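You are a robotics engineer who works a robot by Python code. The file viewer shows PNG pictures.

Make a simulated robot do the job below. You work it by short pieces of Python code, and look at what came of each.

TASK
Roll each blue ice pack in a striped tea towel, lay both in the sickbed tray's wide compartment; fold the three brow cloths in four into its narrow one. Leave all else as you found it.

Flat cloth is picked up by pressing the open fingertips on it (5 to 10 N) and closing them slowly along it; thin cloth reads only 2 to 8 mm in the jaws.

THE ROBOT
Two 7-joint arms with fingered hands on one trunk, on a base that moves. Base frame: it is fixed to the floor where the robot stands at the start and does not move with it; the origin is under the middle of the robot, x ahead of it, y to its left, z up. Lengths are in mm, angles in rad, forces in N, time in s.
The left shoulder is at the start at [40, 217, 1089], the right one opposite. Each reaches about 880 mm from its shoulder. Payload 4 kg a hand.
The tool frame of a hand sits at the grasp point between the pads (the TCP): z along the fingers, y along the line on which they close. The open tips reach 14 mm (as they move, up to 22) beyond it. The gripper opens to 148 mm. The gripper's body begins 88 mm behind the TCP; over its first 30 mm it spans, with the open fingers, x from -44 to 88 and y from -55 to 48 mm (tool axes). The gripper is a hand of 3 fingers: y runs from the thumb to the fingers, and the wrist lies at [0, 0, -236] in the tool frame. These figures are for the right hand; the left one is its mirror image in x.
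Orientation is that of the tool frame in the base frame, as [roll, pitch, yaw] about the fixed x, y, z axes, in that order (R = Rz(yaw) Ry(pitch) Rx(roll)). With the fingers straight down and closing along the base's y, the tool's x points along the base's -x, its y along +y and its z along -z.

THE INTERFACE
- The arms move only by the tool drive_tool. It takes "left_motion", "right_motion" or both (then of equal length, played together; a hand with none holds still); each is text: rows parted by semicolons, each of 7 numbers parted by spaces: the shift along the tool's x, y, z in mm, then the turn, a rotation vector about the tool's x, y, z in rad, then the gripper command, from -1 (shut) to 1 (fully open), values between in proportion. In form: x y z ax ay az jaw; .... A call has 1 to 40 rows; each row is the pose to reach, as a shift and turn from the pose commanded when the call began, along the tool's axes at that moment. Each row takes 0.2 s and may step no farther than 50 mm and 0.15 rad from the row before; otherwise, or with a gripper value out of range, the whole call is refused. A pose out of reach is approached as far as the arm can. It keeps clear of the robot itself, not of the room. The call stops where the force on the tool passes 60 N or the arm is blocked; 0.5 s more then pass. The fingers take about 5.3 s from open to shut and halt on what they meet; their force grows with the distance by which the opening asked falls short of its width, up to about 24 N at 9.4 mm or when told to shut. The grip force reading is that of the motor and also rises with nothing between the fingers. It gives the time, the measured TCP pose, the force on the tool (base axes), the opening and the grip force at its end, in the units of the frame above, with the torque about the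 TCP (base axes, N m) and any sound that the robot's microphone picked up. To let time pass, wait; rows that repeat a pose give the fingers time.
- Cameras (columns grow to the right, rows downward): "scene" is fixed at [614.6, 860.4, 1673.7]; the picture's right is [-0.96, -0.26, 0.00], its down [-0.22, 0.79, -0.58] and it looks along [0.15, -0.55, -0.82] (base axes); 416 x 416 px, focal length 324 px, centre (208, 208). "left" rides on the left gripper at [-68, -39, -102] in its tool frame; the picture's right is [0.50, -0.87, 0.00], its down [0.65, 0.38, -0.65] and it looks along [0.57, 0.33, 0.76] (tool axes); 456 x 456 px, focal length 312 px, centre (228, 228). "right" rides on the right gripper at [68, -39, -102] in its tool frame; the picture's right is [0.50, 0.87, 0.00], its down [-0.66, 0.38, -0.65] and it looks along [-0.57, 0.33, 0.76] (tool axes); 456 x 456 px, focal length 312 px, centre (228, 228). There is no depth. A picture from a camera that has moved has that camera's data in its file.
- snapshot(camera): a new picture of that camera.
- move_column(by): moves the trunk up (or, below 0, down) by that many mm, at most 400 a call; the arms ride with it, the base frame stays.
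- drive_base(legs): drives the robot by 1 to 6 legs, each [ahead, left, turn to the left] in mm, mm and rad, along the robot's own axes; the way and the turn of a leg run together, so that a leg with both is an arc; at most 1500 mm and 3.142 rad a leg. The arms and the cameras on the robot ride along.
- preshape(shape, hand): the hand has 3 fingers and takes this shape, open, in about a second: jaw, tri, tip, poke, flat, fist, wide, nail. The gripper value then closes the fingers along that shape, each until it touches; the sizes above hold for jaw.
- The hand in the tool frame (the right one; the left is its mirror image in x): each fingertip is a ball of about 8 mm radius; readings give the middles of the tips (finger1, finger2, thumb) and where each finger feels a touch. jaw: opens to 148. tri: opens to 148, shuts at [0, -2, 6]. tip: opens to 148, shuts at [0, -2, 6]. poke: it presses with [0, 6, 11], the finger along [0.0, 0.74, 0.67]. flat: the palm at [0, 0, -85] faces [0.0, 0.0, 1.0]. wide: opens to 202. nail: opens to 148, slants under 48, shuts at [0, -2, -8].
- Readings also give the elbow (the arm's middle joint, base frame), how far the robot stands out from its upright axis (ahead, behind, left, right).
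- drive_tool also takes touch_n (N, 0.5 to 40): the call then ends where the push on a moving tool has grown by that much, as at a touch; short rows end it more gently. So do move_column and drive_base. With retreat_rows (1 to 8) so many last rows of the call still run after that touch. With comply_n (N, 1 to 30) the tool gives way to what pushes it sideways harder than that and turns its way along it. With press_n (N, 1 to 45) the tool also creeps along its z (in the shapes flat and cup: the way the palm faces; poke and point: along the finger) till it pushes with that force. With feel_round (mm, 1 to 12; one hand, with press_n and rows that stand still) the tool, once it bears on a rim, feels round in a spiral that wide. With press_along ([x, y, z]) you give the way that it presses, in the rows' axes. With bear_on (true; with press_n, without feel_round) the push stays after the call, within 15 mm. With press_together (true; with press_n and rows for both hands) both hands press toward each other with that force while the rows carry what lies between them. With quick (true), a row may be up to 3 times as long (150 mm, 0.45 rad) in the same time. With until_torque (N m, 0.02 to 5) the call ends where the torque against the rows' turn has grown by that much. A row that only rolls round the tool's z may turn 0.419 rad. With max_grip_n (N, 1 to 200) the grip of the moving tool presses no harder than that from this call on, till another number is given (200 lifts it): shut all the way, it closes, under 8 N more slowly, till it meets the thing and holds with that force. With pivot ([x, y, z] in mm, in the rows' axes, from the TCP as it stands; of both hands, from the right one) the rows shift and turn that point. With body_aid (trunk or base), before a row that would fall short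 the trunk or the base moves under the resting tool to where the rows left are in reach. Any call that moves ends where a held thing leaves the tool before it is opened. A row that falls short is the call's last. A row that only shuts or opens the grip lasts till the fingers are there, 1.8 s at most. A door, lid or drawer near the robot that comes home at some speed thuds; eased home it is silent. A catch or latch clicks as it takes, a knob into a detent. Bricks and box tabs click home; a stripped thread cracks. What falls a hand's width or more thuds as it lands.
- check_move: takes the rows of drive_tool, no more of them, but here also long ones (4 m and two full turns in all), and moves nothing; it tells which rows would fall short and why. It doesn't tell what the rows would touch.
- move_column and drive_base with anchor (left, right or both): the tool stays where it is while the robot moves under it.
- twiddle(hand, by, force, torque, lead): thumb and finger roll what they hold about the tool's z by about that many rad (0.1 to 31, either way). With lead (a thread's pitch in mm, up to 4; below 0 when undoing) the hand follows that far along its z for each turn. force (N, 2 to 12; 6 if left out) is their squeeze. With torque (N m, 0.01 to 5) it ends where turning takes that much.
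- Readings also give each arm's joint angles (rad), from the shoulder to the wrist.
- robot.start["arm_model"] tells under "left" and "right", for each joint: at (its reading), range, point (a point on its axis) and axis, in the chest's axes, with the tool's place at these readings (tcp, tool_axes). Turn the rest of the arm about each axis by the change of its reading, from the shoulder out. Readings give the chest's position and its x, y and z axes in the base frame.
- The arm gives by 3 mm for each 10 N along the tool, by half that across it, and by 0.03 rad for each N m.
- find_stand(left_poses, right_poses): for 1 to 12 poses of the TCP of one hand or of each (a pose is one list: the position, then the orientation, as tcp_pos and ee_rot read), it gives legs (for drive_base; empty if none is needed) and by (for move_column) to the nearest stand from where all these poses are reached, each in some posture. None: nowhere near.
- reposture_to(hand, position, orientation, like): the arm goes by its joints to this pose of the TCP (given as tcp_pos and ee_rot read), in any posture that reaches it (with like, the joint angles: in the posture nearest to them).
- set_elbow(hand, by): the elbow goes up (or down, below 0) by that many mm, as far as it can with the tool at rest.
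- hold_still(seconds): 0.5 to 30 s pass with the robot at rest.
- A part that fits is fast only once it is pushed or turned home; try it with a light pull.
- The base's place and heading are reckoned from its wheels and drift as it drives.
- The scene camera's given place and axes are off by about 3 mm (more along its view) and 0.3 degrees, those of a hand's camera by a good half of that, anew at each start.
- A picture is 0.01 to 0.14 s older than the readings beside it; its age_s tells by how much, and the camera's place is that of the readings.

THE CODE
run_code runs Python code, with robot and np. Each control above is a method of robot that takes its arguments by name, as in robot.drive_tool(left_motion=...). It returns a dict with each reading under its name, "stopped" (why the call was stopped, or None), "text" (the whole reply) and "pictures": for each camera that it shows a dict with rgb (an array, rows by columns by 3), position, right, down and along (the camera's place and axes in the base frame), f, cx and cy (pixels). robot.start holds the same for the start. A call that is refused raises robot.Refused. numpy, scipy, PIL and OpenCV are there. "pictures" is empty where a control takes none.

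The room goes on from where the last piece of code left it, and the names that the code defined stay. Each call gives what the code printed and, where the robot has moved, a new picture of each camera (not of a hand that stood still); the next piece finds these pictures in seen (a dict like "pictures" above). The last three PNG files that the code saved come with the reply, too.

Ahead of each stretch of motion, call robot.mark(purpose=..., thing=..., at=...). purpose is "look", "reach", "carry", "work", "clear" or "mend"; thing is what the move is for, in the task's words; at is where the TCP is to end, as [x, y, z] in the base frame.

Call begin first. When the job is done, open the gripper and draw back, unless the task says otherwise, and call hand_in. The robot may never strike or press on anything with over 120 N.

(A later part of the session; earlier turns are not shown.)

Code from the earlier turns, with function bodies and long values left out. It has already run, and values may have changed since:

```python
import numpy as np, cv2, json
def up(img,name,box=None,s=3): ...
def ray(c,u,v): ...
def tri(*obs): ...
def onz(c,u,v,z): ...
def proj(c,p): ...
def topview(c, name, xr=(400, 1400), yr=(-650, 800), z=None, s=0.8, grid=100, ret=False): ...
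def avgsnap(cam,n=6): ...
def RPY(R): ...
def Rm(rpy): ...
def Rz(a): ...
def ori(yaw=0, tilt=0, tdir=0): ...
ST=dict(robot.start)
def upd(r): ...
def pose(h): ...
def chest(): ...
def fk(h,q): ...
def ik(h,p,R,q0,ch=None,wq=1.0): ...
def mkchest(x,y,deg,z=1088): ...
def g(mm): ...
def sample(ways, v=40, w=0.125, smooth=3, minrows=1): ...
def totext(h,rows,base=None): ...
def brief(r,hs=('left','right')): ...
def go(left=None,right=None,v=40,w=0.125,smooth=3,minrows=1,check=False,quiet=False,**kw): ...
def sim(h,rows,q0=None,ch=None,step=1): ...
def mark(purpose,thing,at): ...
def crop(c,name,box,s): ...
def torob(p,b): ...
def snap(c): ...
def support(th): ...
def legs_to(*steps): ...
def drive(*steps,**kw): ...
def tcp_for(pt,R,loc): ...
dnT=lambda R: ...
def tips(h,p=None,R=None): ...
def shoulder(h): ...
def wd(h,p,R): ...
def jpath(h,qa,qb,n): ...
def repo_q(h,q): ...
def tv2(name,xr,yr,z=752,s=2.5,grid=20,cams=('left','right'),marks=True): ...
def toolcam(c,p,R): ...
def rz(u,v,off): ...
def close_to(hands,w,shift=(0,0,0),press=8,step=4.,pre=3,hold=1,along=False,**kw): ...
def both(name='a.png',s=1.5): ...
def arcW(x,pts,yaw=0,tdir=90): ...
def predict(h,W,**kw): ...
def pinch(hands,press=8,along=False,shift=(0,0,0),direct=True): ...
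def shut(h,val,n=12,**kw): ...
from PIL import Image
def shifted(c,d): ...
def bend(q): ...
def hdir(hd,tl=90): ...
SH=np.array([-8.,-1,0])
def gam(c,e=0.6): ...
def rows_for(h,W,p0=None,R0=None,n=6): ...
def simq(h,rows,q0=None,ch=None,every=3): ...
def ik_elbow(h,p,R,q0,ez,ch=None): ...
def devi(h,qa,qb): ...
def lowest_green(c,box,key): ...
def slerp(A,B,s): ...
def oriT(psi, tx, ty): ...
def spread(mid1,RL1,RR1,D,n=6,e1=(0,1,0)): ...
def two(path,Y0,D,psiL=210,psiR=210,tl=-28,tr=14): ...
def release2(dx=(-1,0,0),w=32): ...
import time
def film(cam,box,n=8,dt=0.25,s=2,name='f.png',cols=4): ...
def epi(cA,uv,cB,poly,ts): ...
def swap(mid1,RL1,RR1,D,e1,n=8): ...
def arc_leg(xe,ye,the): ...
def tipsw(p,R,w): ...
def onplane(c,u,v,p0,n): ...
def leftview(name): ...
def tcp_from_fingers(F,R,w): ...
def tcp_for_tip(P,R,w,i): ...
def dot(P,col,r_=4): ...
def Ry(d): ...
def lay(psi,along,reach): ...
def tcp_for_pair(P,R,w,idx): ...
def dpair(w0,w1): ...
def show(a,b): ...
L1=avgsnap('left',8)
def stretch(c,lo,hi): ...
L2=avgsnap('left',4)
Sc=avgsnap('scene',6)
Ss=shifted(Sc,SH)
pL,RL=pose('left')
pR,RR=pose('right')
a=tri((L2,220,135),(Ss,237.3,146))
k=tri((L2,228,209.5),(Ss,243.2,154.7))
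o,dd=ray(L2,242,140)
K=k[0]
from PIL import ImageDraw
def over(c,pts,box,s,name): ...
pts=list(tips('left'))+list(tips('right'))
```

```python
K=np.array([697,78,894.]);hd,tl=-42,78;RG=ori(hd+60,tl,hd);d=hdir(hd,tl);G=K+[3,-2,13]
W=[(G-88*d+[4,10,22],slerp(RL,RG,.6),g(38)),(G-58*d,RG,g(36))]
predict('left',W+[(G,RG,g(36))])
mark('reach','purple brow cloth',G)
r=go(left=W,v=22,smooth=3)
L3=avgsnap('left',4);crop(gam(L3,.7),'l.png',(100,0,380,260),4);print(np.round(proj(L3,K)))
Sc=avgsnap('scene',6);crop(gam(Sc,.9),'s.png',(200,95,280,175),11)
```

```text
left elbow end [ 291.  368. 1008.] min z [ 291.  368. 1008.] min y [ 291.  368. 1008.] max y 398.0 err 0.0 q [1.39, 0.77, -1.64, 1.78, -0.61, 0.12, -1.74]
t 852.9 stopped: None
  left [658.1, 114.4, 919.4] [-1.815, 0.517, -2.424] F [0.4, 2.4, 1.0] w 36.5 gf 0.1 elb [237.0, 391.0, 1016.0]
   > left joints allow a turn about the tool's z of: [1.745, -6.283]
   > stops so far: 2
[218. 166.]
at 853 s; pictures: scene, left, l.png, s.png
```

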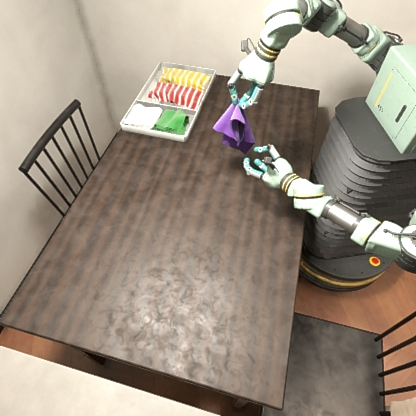

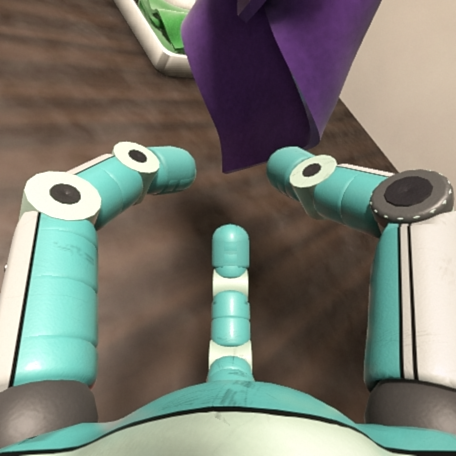

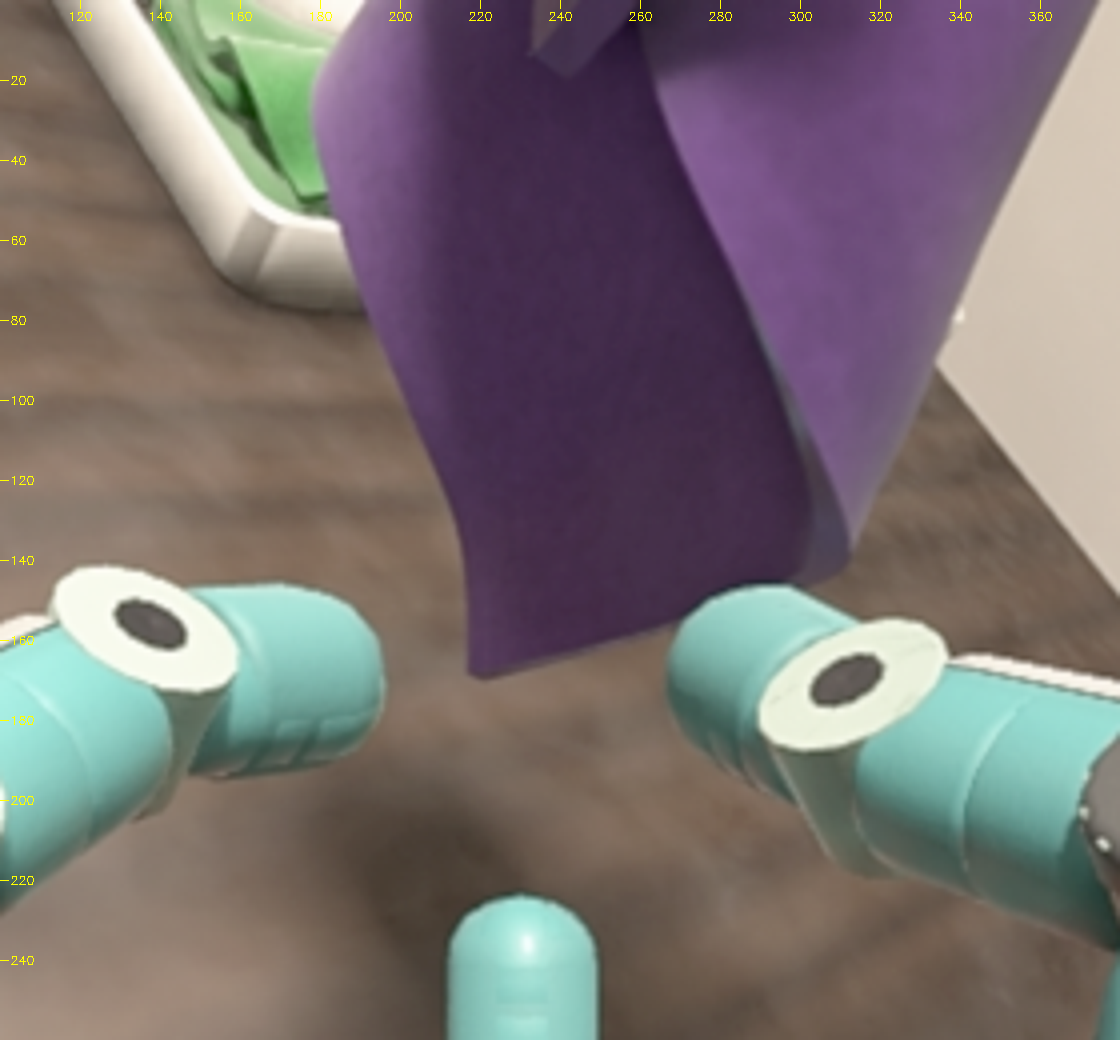

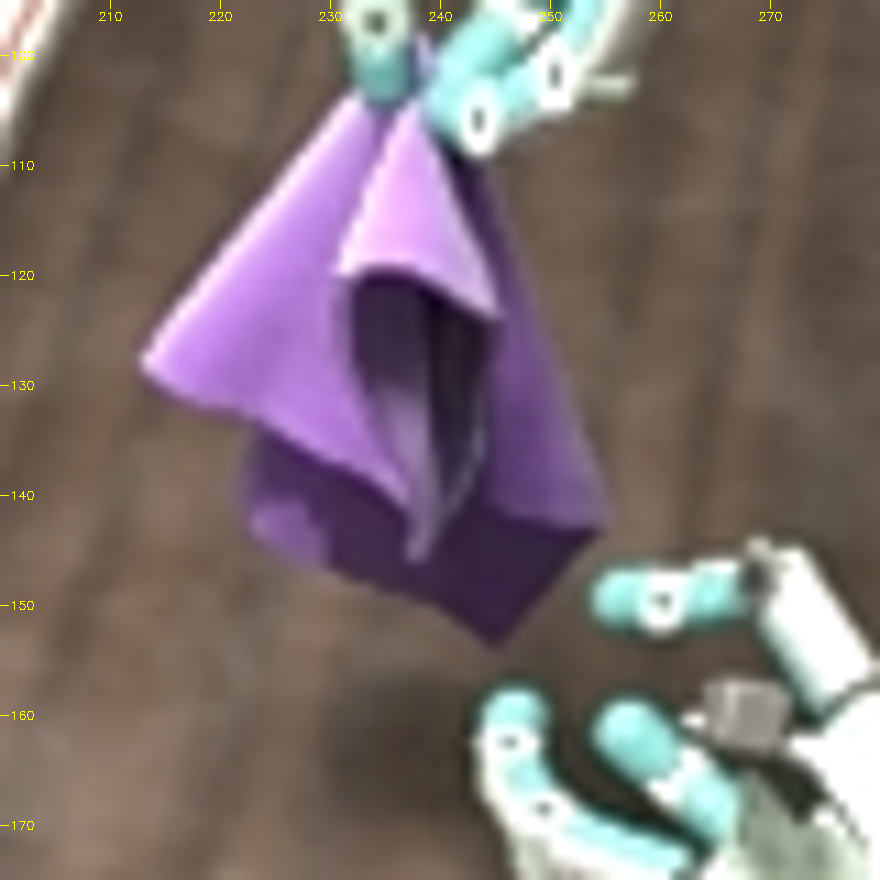

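```python
time.sleep(2)
L3=avgsnap('left',3);Sc=avgsnap('scene',6);Ss=shifted(Sc,SH)
crop(gam(L3,.7),'l.png',(170,60,330,200),6);crop(gam(Sc,.8),'s.png',(215,130,265,170),18)
p,R=pose('left')
def tl3(P): return (R.T@(P-p)).round(1)
k=tri((L2,228,209.5),(L3,219,169.5));print(k,tl3(k[0]))
k=tri((L2,228,209.5),(L3,219,169.5),(Ss,244.5,154.3));print(k,tl3(k[0]))
for uv in ((245,205),(265,200.5),(283,196.5)):
    q=epi(L2,uv,L3,[(221,170),(265,157),(312,142)],np.arange(150,450,.5));print(uv,q,(q[0]-k[0]).round())
for uv in ((226,197),(223,185),(214,165),(203,143)):
    q=epi(L2,uv,L3,[(217,168),(216,140),(212,124),(200,98),(190,73),(182,45),(178,25)],np.arange(150,450,.5));print(uv,q,(q[0]-k[0]).round())
```

```text
(array([692. ,  82.9, 899. ]), [1.2, 1.2]) [ 5.9  8.4 49.5]
(array([691.4,  86.3, 899.2]), [3.4, 1.2, 4.5]) [ 4.2  9.8 46.8]
(245, 205) (array([686.3,  72. , 909.8]), np.float64(0.0)) [ -5. -14.  11.]
(265, 200.5) (array([676.5,  71. , 928.7]), np.float64(0.1)) [-15. -15.  30.]
(283, 196.5) (array([668.5,  70.4, 944.2]), np.float64(0.7)) [-23. -16.  45.]
(226, 197) (array([694.2,  99.8, 922.3]), np.float64(0.0)) [ 3. 14. 23.]
(223, 185) (array([686.6, 137.4, 959.1]), np.float64(0.0)) [-5. 51. 60.]
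(214, 165) (array([703.5, 129.4, 956.6]), np.float64(0.0)) [12. 43. 57.]
(203, 143) (array([732. , 108.2, 943.7]), np.float64(0.0)) [41. 22. 44.]
at 854 s; pictures: l.png, s.png
```

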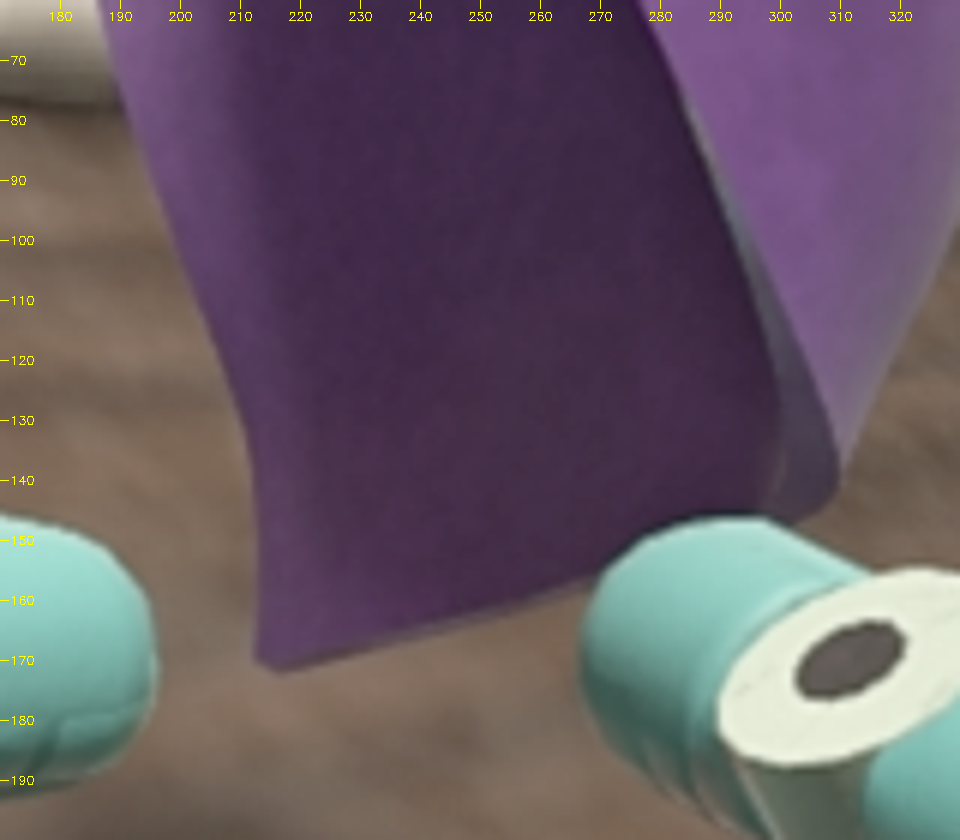

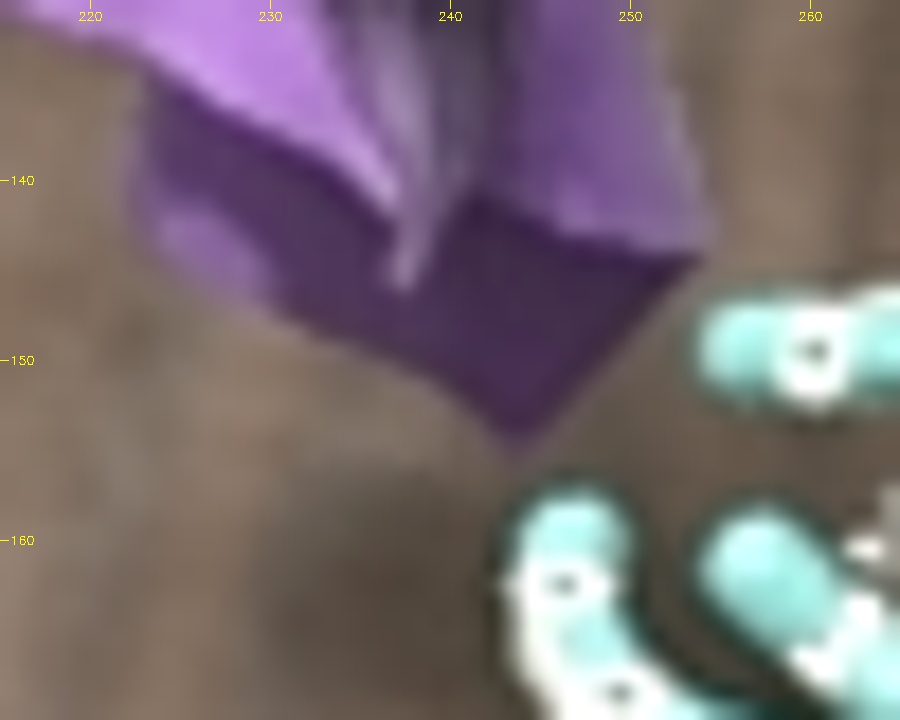

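```python
k2=tri((L3,215,171),(Ss,244,155.3));print('K',k2,tl3(k2[0]))
b=tri((L3,308,144),(Ss,254,144.3));print('bulge',b,b[0]-k2[0],tl3(b[0]))
f=tri((L3,178,25),(Ss,222.3,142));print('left fold',f,f[0]-k2[0])
f=tri((L2,193,118),(L3,178,25));print('left fold',f,f[0]-k2[0])
R3=avgsnap('right',2);crop(gam(R3,1.),'r.png',(150,0,400,260),4)
print(np.round(proj(R3,k2[0])),np.round(proj(R3,b[0])))
for uv in ((212,150),(211,130),(200,100),(187,60)):
    q=epi(L3,uv,Ss,[(244,155.3),(239,151.5),(231,148),(224,144.5),(222,141)],np.arange(120,350,.5));print(uv,q,(q[0]-k2[0]).round())
for uv in ((235,167),(265,157)):
    q=epi(L3,uv,Ss,[(244,155.3),(254,144.3)],np.arange(120,350,.5));print(uv,q,(q[0]-k2[0]).round())
```

```text
K (array([693. ,  87.3, 893.7]), [3.4, 3.4]) [ 5.3 15.3 48.5]
bulge (array([664.4,  89.1, 949.6]), [2.2, 2.2]) [-28.6   1.8  55.9] [ -4.6 -36.8  14.7]
left fold (array([770.6,  81.2, 925.9]), [1.5, 1.5]) [77.6 -6.1 32.2]
left fold (array([773.7,  76.7, 925.7]), [1.0, 1.0]) [ 80.7 -10.6  32. ]
[310. 138.] [328. 182.]
(212, 150) (array([754.2,  10.9, 835.8]), np.float64(0.0)) [ 61. -76. -58.]
(211, 130) (array([787.6, -16.2, 824.7]), np.float64(0.0)) [  95. -104.  -69.]
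(200, 100) (array([779.8,  26.5, 868. ]), np.float64(0.0)) [ 87. -61. -26.]
(187, 60) (array([774.6,  60.3, 904.2]), np.float64(0.0)) [ 82. -27.  10.]
(235, 167) (array([682.5,  88.2, 912.6]), np.float64(0.0)) [-10.   1.  19.]
(265, 157) (array([673.8,  87.4, 930.1]), np.float64(0.0)) [-19.   0.  36.]
at 854 s; pictures: r.png
```

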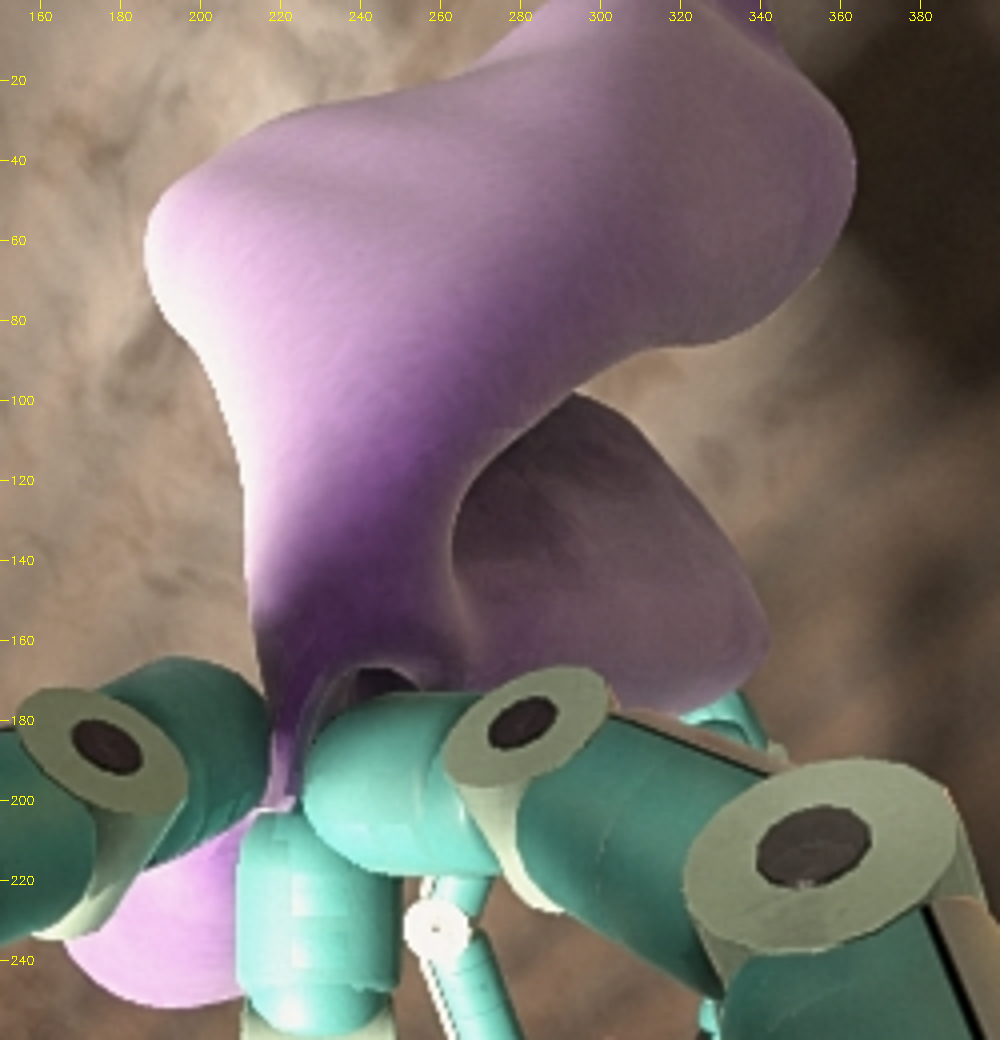

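```python
hd,tl=-40,84;RG=ori(hd+60,tl,hd);G=np.array([699,83.5,906.])
W=[([676,93,893],slerp(R,RG,.7),g(42)),([692,86,893],RG,g(42)),(G,RG,g(38))]
predict('left',W)
mark('reach','purple brow cloth',G)
r=go(left=W,v=[14,11,9],smooth=2)
L4=avgsnap('left',2);crop(gam(L4,.7),'l.png',(120,60,360,280),4.5)
Sc=avgsnap('scene',4);crop(gam(Sc,.8),'s.png',(215,125,270,175),16)
```

```text
left elbow end [274. 364. 958.] min z [268. 366. 956.] min y [274. 364. 958.] max y 387.0 err 0.0 q [1.18, 0.78, -1.42, 1.78, -0.67, 0.13, -1.8]
t 855.7 stopped: None
  left [698.5, 83.2, 905.6] [-1.691, 0.511, -2.33] F [0.7, 2.3, 0.6] w 37.0 gf 0.1 elb [272.0, 366.0, 962.0]
   > left joints allow a turn about the tool's z of: [1.745, -6.283]
   > stops so far: 2
at 856 s; pictures: scene, left, l.png, s.png
```

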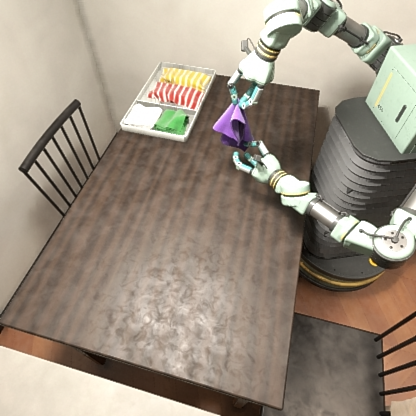

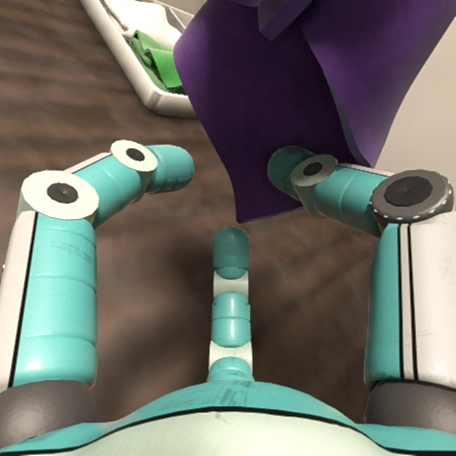

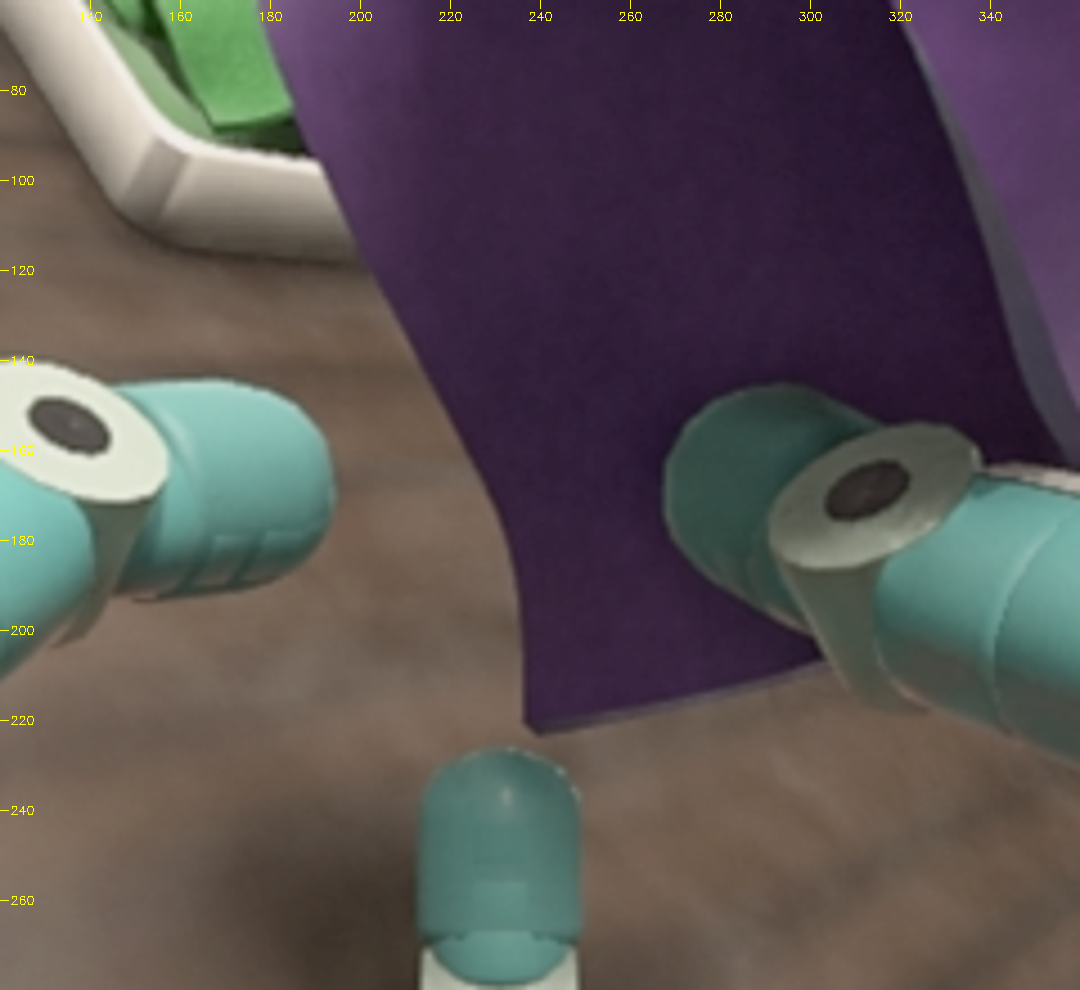

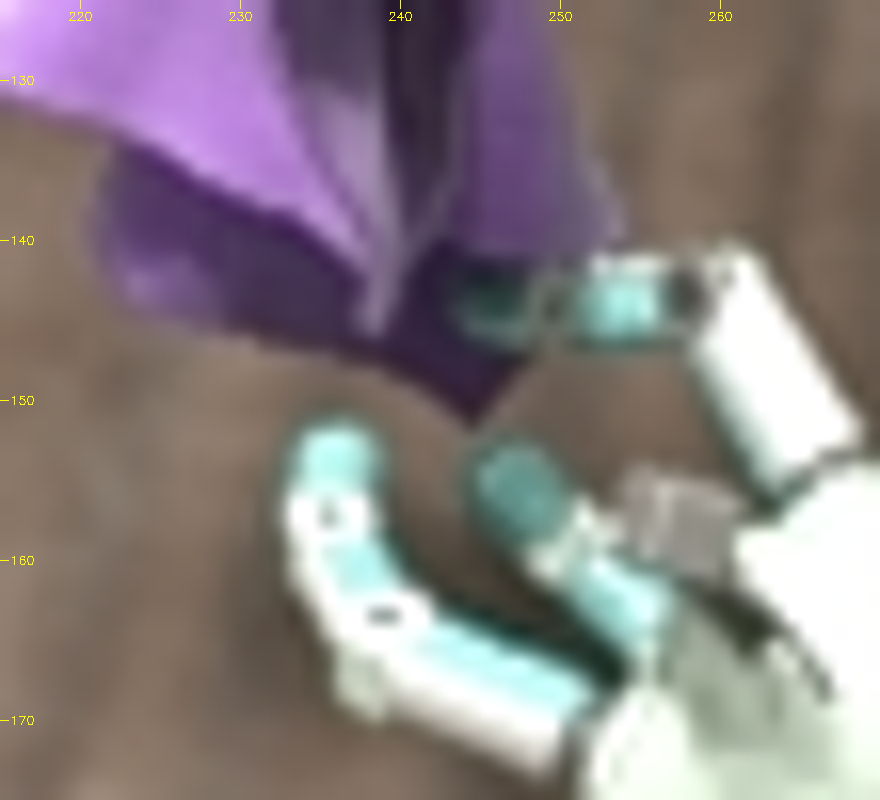

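```python
time.sleep(1)
L4=avgsnap('left',3);Sc=avgsnap('scene',8);Ss=shifted(Sc,SH);p,R=pose('left')
print(tips('left'))
over(Ss,list(tips('left')),(215,125,270,175),16,'s.png')
crop(stretch(L4,10,140),'l.png',(190,120,390,280),5.5)
k=tri((L4,238,222),(Ss,244.6,152));print(k,tl3(k[0]))
b=tri((L4,371,166),(Ss,254.3,140));print(b,tl3(b[0]))
o,dd=ray(L4,238,222)
for t in range(115,165,5):
    P=o+t*dd;print(t,P.round(),np.round(proj(Ss,P),1),tl3(P))
```

```text
[[720.  100.4 904.9]
 [692.6  69.7 882.5]
 [696.8  67.7 928.5]]
(array([692.3,  84.2, 904.5]), [2.4, 2.4]) [ 3.6 -0.1 -5.2]
(array([670.1,  83. , 958.7]), [2.4, 2.4]) [ -8.8 -53.1 -27. ]
115 [688.  91. 913.] [246.1 151.2] [ -2.2  -5.7 -13.7]
120 [690.  87. 910.] [245.8 151. ] [ 0.7 -4.3 -9.8]
125 [691.  84. 907.] [245.4 150.8] [ 3.5 -2.8 -6. ]
130 [693.  80. 904.] [245.1 150.6] [ 6.4 -1.4 -2.2]
135 [694.  76. 901.] [244.8 150.4] [9.2 0.1 1.7]
140 [696.  73. 898.] [244.4 150.2] [12.1  1.5  5.5]
145 [697.  69. 895.] [244.1 150.1] [14.9  3.   9.4]
150 [699.  65. 892.] [243.8 149.9] [17.8  4.5 13.2]
155 [701.  62. 889.] [243.5 149.7] [20.6  5.9 17.1]
160 [702.  58. 886.] [243.1 149.5] [23.5  7.4 20.9]
at 857 s; pictures: s.png, l.png
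```

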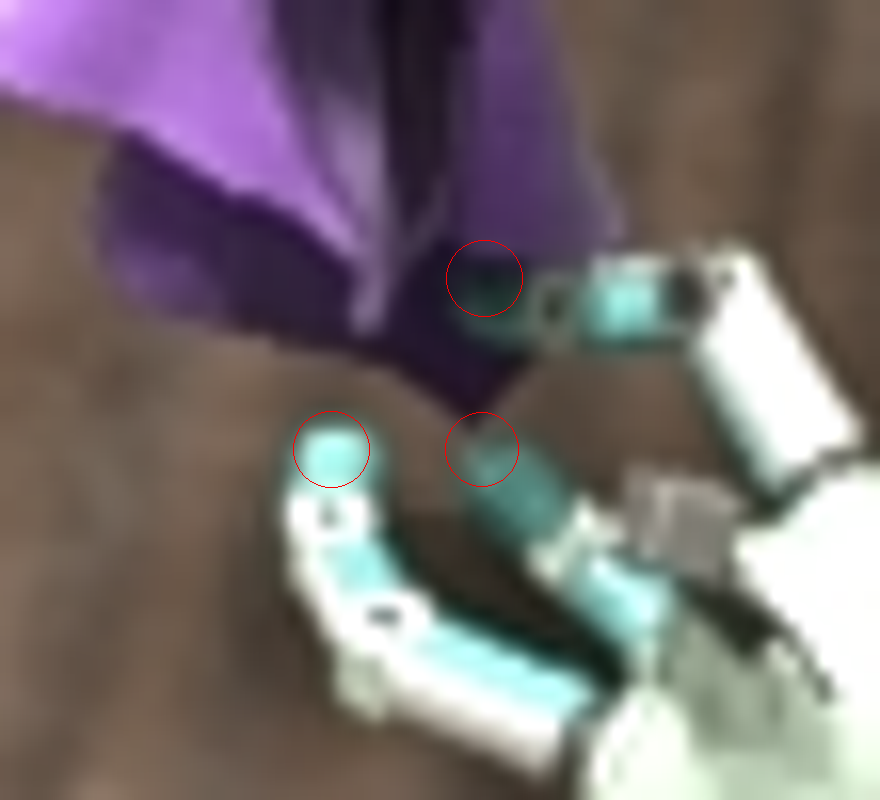

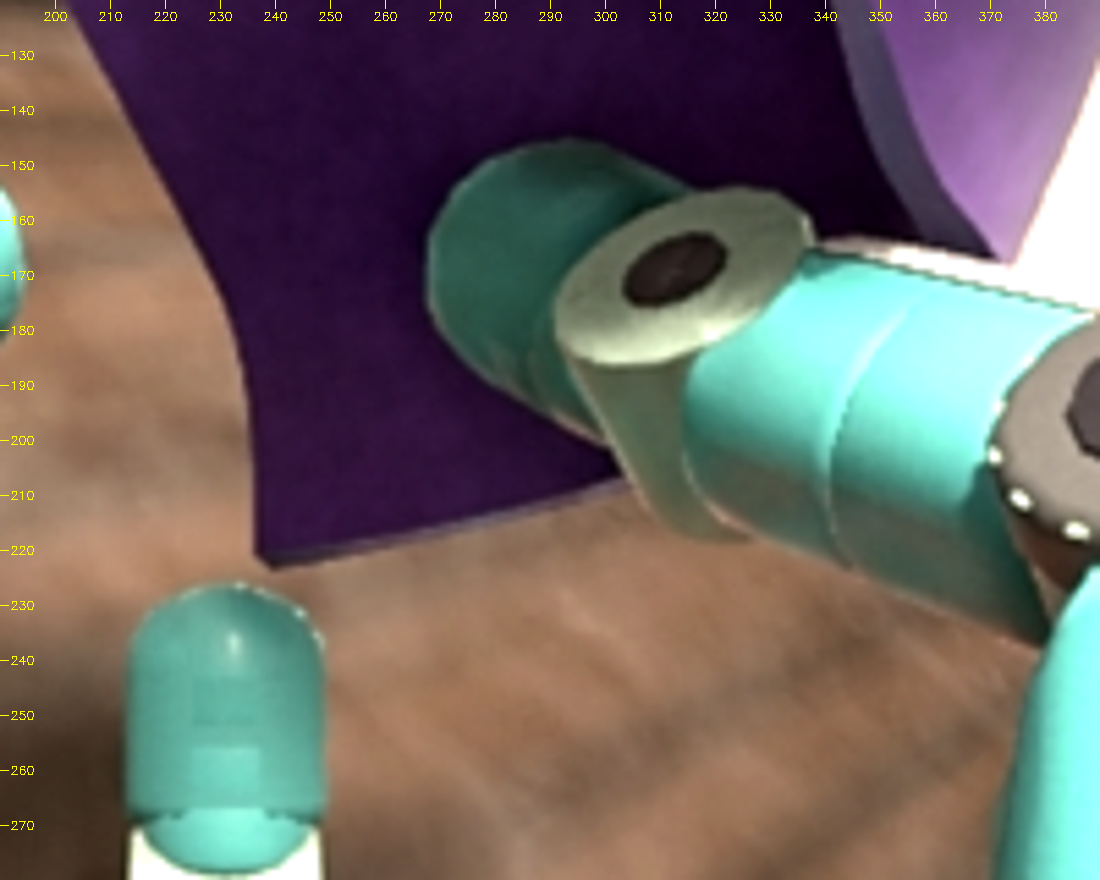

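```python
pR0=np.array([719.9,94.6,1140.1]);pRn,RRn=pose('right');Q=Rz(np.radians(-31.5))
L1t=dict(L1);L1t['position']=pRn+Q@(np.array(L1['position'])-pR0)
for kk in ('right','down','along'): L1t[kk]=Q@np.array(L1[kk])
for obs in (((L1t,250.5,90),(L2,228,209.5)),((L1t,250.5,90),(L3,217,170)),((L1t,250.5,90),(L2,228,209.5),(L3,217,170)),((L1t,250.5,90),(L4,238,222))):
    k=tri(*obs);print(k,tl3(k[0]),np.round(proj(L4,k[0])))
b=tri((L1t,311,47),(L3,308,144));print('bulge',b,tl3(b[0]),np.round(proj(L4,b[0])))
for uv in ((258,83),(266,76),(280,67),(295,57)):
    q=epi(L1t,uv,L3,[(217,171),(265,157),(308,144)],np.arange(200,450,.5));print(uv,q,tl3(q[0]))
for uv in ((245,82),(240,74),(230,59),(210,33)):
    q=epi(L1t,uv,L3,[(213,170),(213,145),(211,130),(200,100),(187,60),(178,25)],np.arange(200,450,.5));print(uv,q,tl3(q[0]))
```

```text
(array([693.9,  81. , 900.4]), [2.0, 2.0]) [ 6.7  2.4 -1.5] [231. 225.]
(array([693.7,  84.4, 900.4]), [3.1, 3.1]) [ 4.7  3.8 -3.9] [225. 227.]
(array([693.2,  83.3, 900.1]), [3.3, 1.5, 3.0]) [ 5.8  3.5 -3.5] [227. 228.]
(array([695.2,  74.2, 899.1]), [0.1, 0.1]) [10.9  0.9  3.9] [238. 222.]
bulge (array([669.3,  78.8, 952.1]), [6.6, 6.6]) [ -2.4 -49.4 -24.3] [367. 188.]
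(258, 83) (array([692.2,  55.8, 902.2]), np.float64(0.1)) [ 22.8 -10.5  13.1]
(266, 76) (array([689. ,  48.3, 909.5]), np.float64(0.0)) [ 25.9 -20.9  14.7]
(280, 67) (array([682.4,  45. , 922.7]), np.float64(0.0)) [ 25.5 -35.4  10.4]
(295, 57) (array([677. ,  56.2, 939.8]), np.float64(11.3)) [ 13.3 -46.7  -2.6]
(245, 82) (array([703.6,  85.3, 906.2]), np.float64(0.2)) [-4.7  1.7  2.5]
(240, 74) (array([710.9,  83.4, 908.6]), np.float64(0.1)) [-9.   0.6  9. ]
(230, 59) (array([724.5,  85.1, 914.4]), np.float64(0.0)) [-21.1  -0.4  17.6]
(210, 33) (array([748.9,  83.4, 921.2]), np.float64(0.1)) [-38.   -1.   36.6]
at 857 s; pictures: none, as the robot has not moved
```

```python
G=p+R@np.array([-3,-8,9.])
mark('reach','purple brow cloth',G)
r=go(left=[(G,R,g(36))],v=6,smooth=1)
L5=avgsnap('left',2);crop(gam(L5,.7),'l5.png',(130,100,370,300),4)
print(np.round(proj(L5,[695.2,74.2,899.1])))
p,R=pose('left');k=tri((L1t,250.5,90),(L4,238,222));print(tl3(k[0]))
```

```text
t 858.5 stopped: None
  left [705.6, 76.1, 912.6] [-1.691, 0.511, -2.33] F [0.3, 2.7, 0.7] w 35.4 gf 0.1 elb [282.0, 363.0, 970.0]
   > left joints allow a turn about the tool's z of: [1.745, -6.283]
   > stops so far: 2
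[227. 247.]
[14.   8.3 -5.3]
at 858 s; pictures: scene, left, l5.png
```

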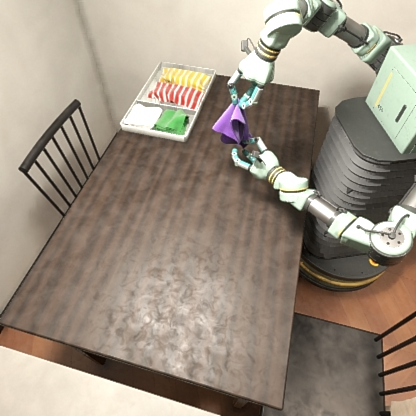

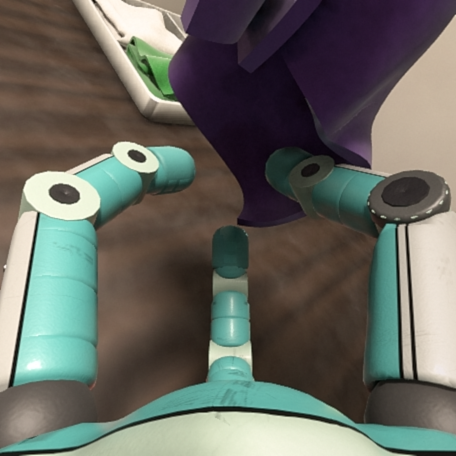

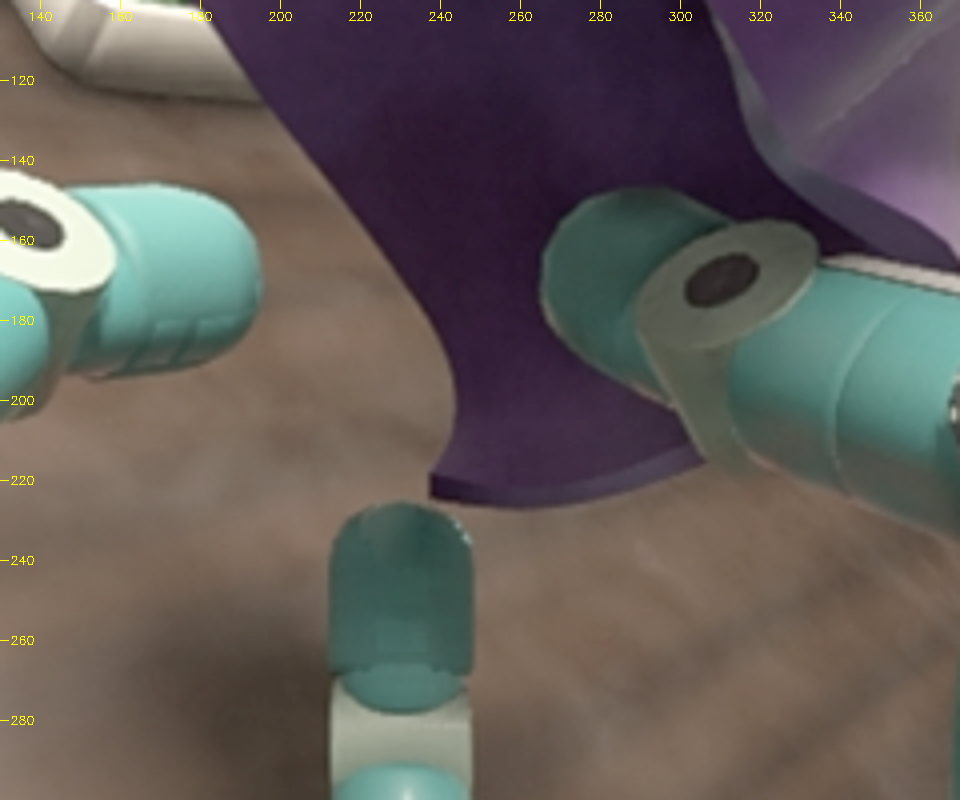

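```python
mark('reach','purple brow cloth',p)
r=shut('left',-1,n=6,max_grip_n=14)
L6=avgsnap('left',2);crop(gam(L6,.6),'l.png',(130,100,370,300),4.5)
Sc=avgsnap('scene',4);crop(gam(Sc,.8),'s.png',(210,115,275,175),15)
```

```text
t 861.2 stopped: None
  left [705.5, 75.8, 912.6] [-1.691, 0.511, -2.33] F [0.1, 2.7, 0.8] w 8.8 gf 14.2 elb [282.0, 363.0, 970.0]
   > left joints allow a turn about the tool's z of: [1.745, -6.283]
   > stops so far: 2
[[-5.1, 2.7, 2.5], [6.5, 3.0, 3.7], [-0.1, -7.6, 4.4]]
at 861 s; pictures: scene, left, l.png, s.png
```

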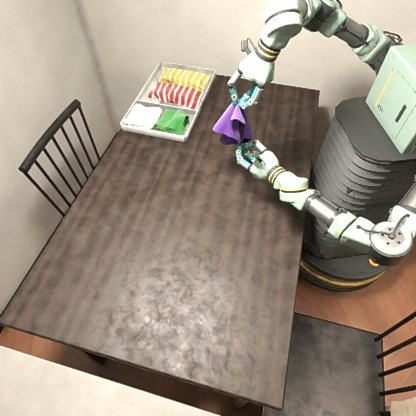

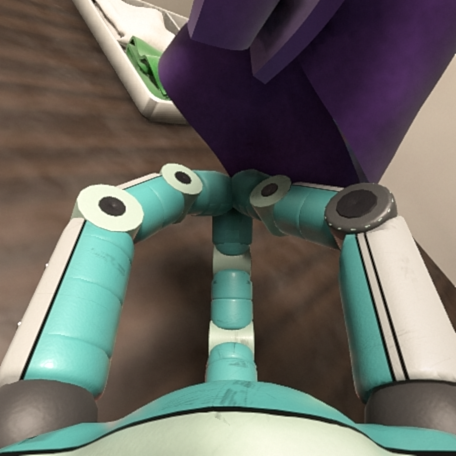

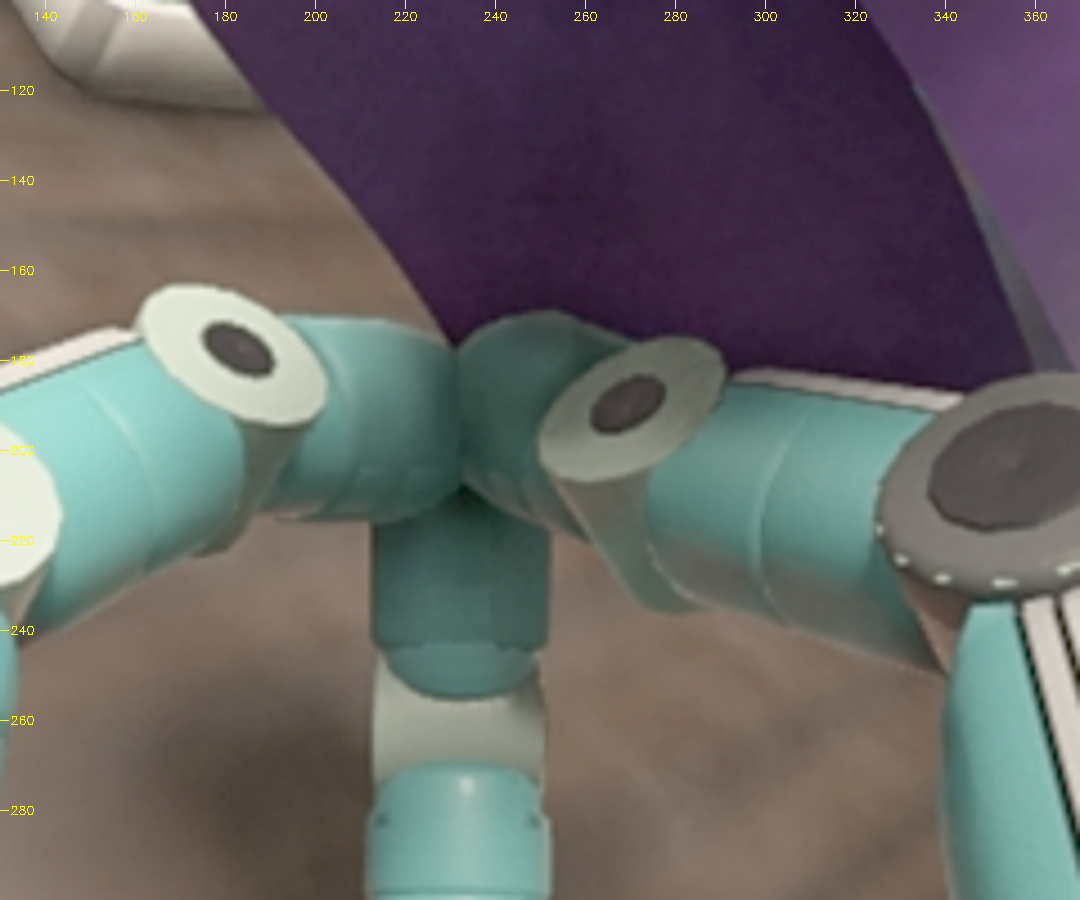

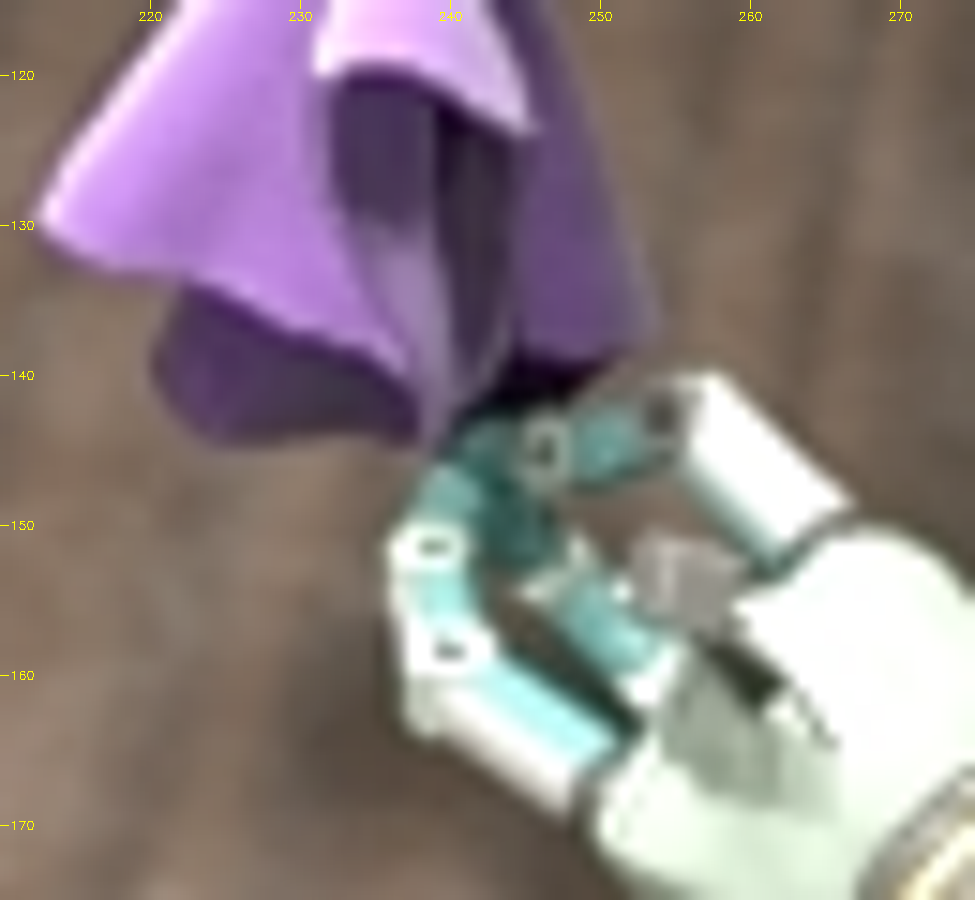

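```python
C=np.array([710,40,1095.]);Qr=Rz(np.radians(-65));K0=np.array([693.5,82,900.])
Kp=C+Qr@(K0-pRn);dgp=Qr@np.array([.46,-.49,.74]);G=Kp+13*dgp;print(Kp,G)
hd,tl=-46,84;RG=ori(hd+8,tl,hd);d=hdir(hd,tl)
WL=[([682,96,904],slerp(R,RG,.15),g(22)),([660,108,905],slerp(R,RG,.6),g(34)),(G-64*d,RG,g(40))]
WR=[([721,70,1097],ori(85,19,3),-1),([715,53,1097],ori(58,18.5,-21),-1),(C,ori(33,18,-42),-1)]
predict('left',WL+[(G,RG,g(40))]);predict('right',WR)
go(left=WL,right=WR,v=14,w=0.08,smooth=4,check=True);
```

```text
[695.46095568  67.86639895 900.3       ] [692.21503228  59.75460005 909.92      ]
left elbow end [278. 350. 927.] min z [248. 363. 927.] min y [278. 350. 927.] max y 371.0 err 0.0 q [1.06, 0.72, -1.22, 1.76, -1.06, 0.35, -2.5]
right elbow end [ 548. -158. 1244.] min z [ 573. -191. 1241.] min y [ 571. -192. 1245.] max y -158.0 err 0.0 q [2.13, -0.14, -1.83, 0.71, -2.2, 2.44, 1.23]
18 rows: every row is in reach
left fingertips at the last pose, as now bent (base frame): [[652.0, 106.0, 921.0], [651.0, 105.0, 910.0], [646.0, 97.0, 917.0]]
right fingertips at the last pose, as now bent (base frame): [[704.0, 40.0, 1091.0], [713.0, 46.0, 1091.0], [718.0, 29.0, 1094.0]]
at 861 s; pictures: scene
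```

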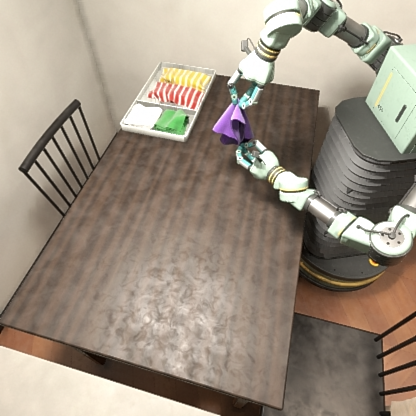

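```python
mark('mend','purple brow cloth',WL[-1][0])
r=go(left=WL,right=WR,v=14,w=0.08,smooth=4)
time.sleep(2);snap('left');time.sleep(2)
L2=avgsnap('left',4);crop(gam(L2,.65),'l.png',(100,0,380,260),4);print(np.round(proj(L2,Kp)))
Sc=avgsnap('scene',6);crop(gam(Sc,.85),'s.png',(205,85,285,170),11);print(np.round(proj(shifted(Sc,SH),Kp),1))
```

```text
t 865.3 stopped: None
  left [648.1, 105.1, 917.1] [-2.248, 1.395, -3.04] F [0.8, 2.5, 0.9] w 39.8 gf 0.1 elb [223.0, 375.0, 934.0]
  right [710.2, 41.0, 1095.8] [-2.845, 0.077, -2.557] F [0.0, -0.3, -0.9] w 11.2 gf 11.1 elb [546.0, -163.0, 1249.0]
   > left joints allow a turn about the tool's z of: [0.524, -6.283]
   > right joints allow a turn about the tool's z of: [2.094, -4.189]
   > stops so far: 2
[222. 163.]
[244.9 148.7]
at 868 s; pictures: scene, right, left, l.png, s.png
```

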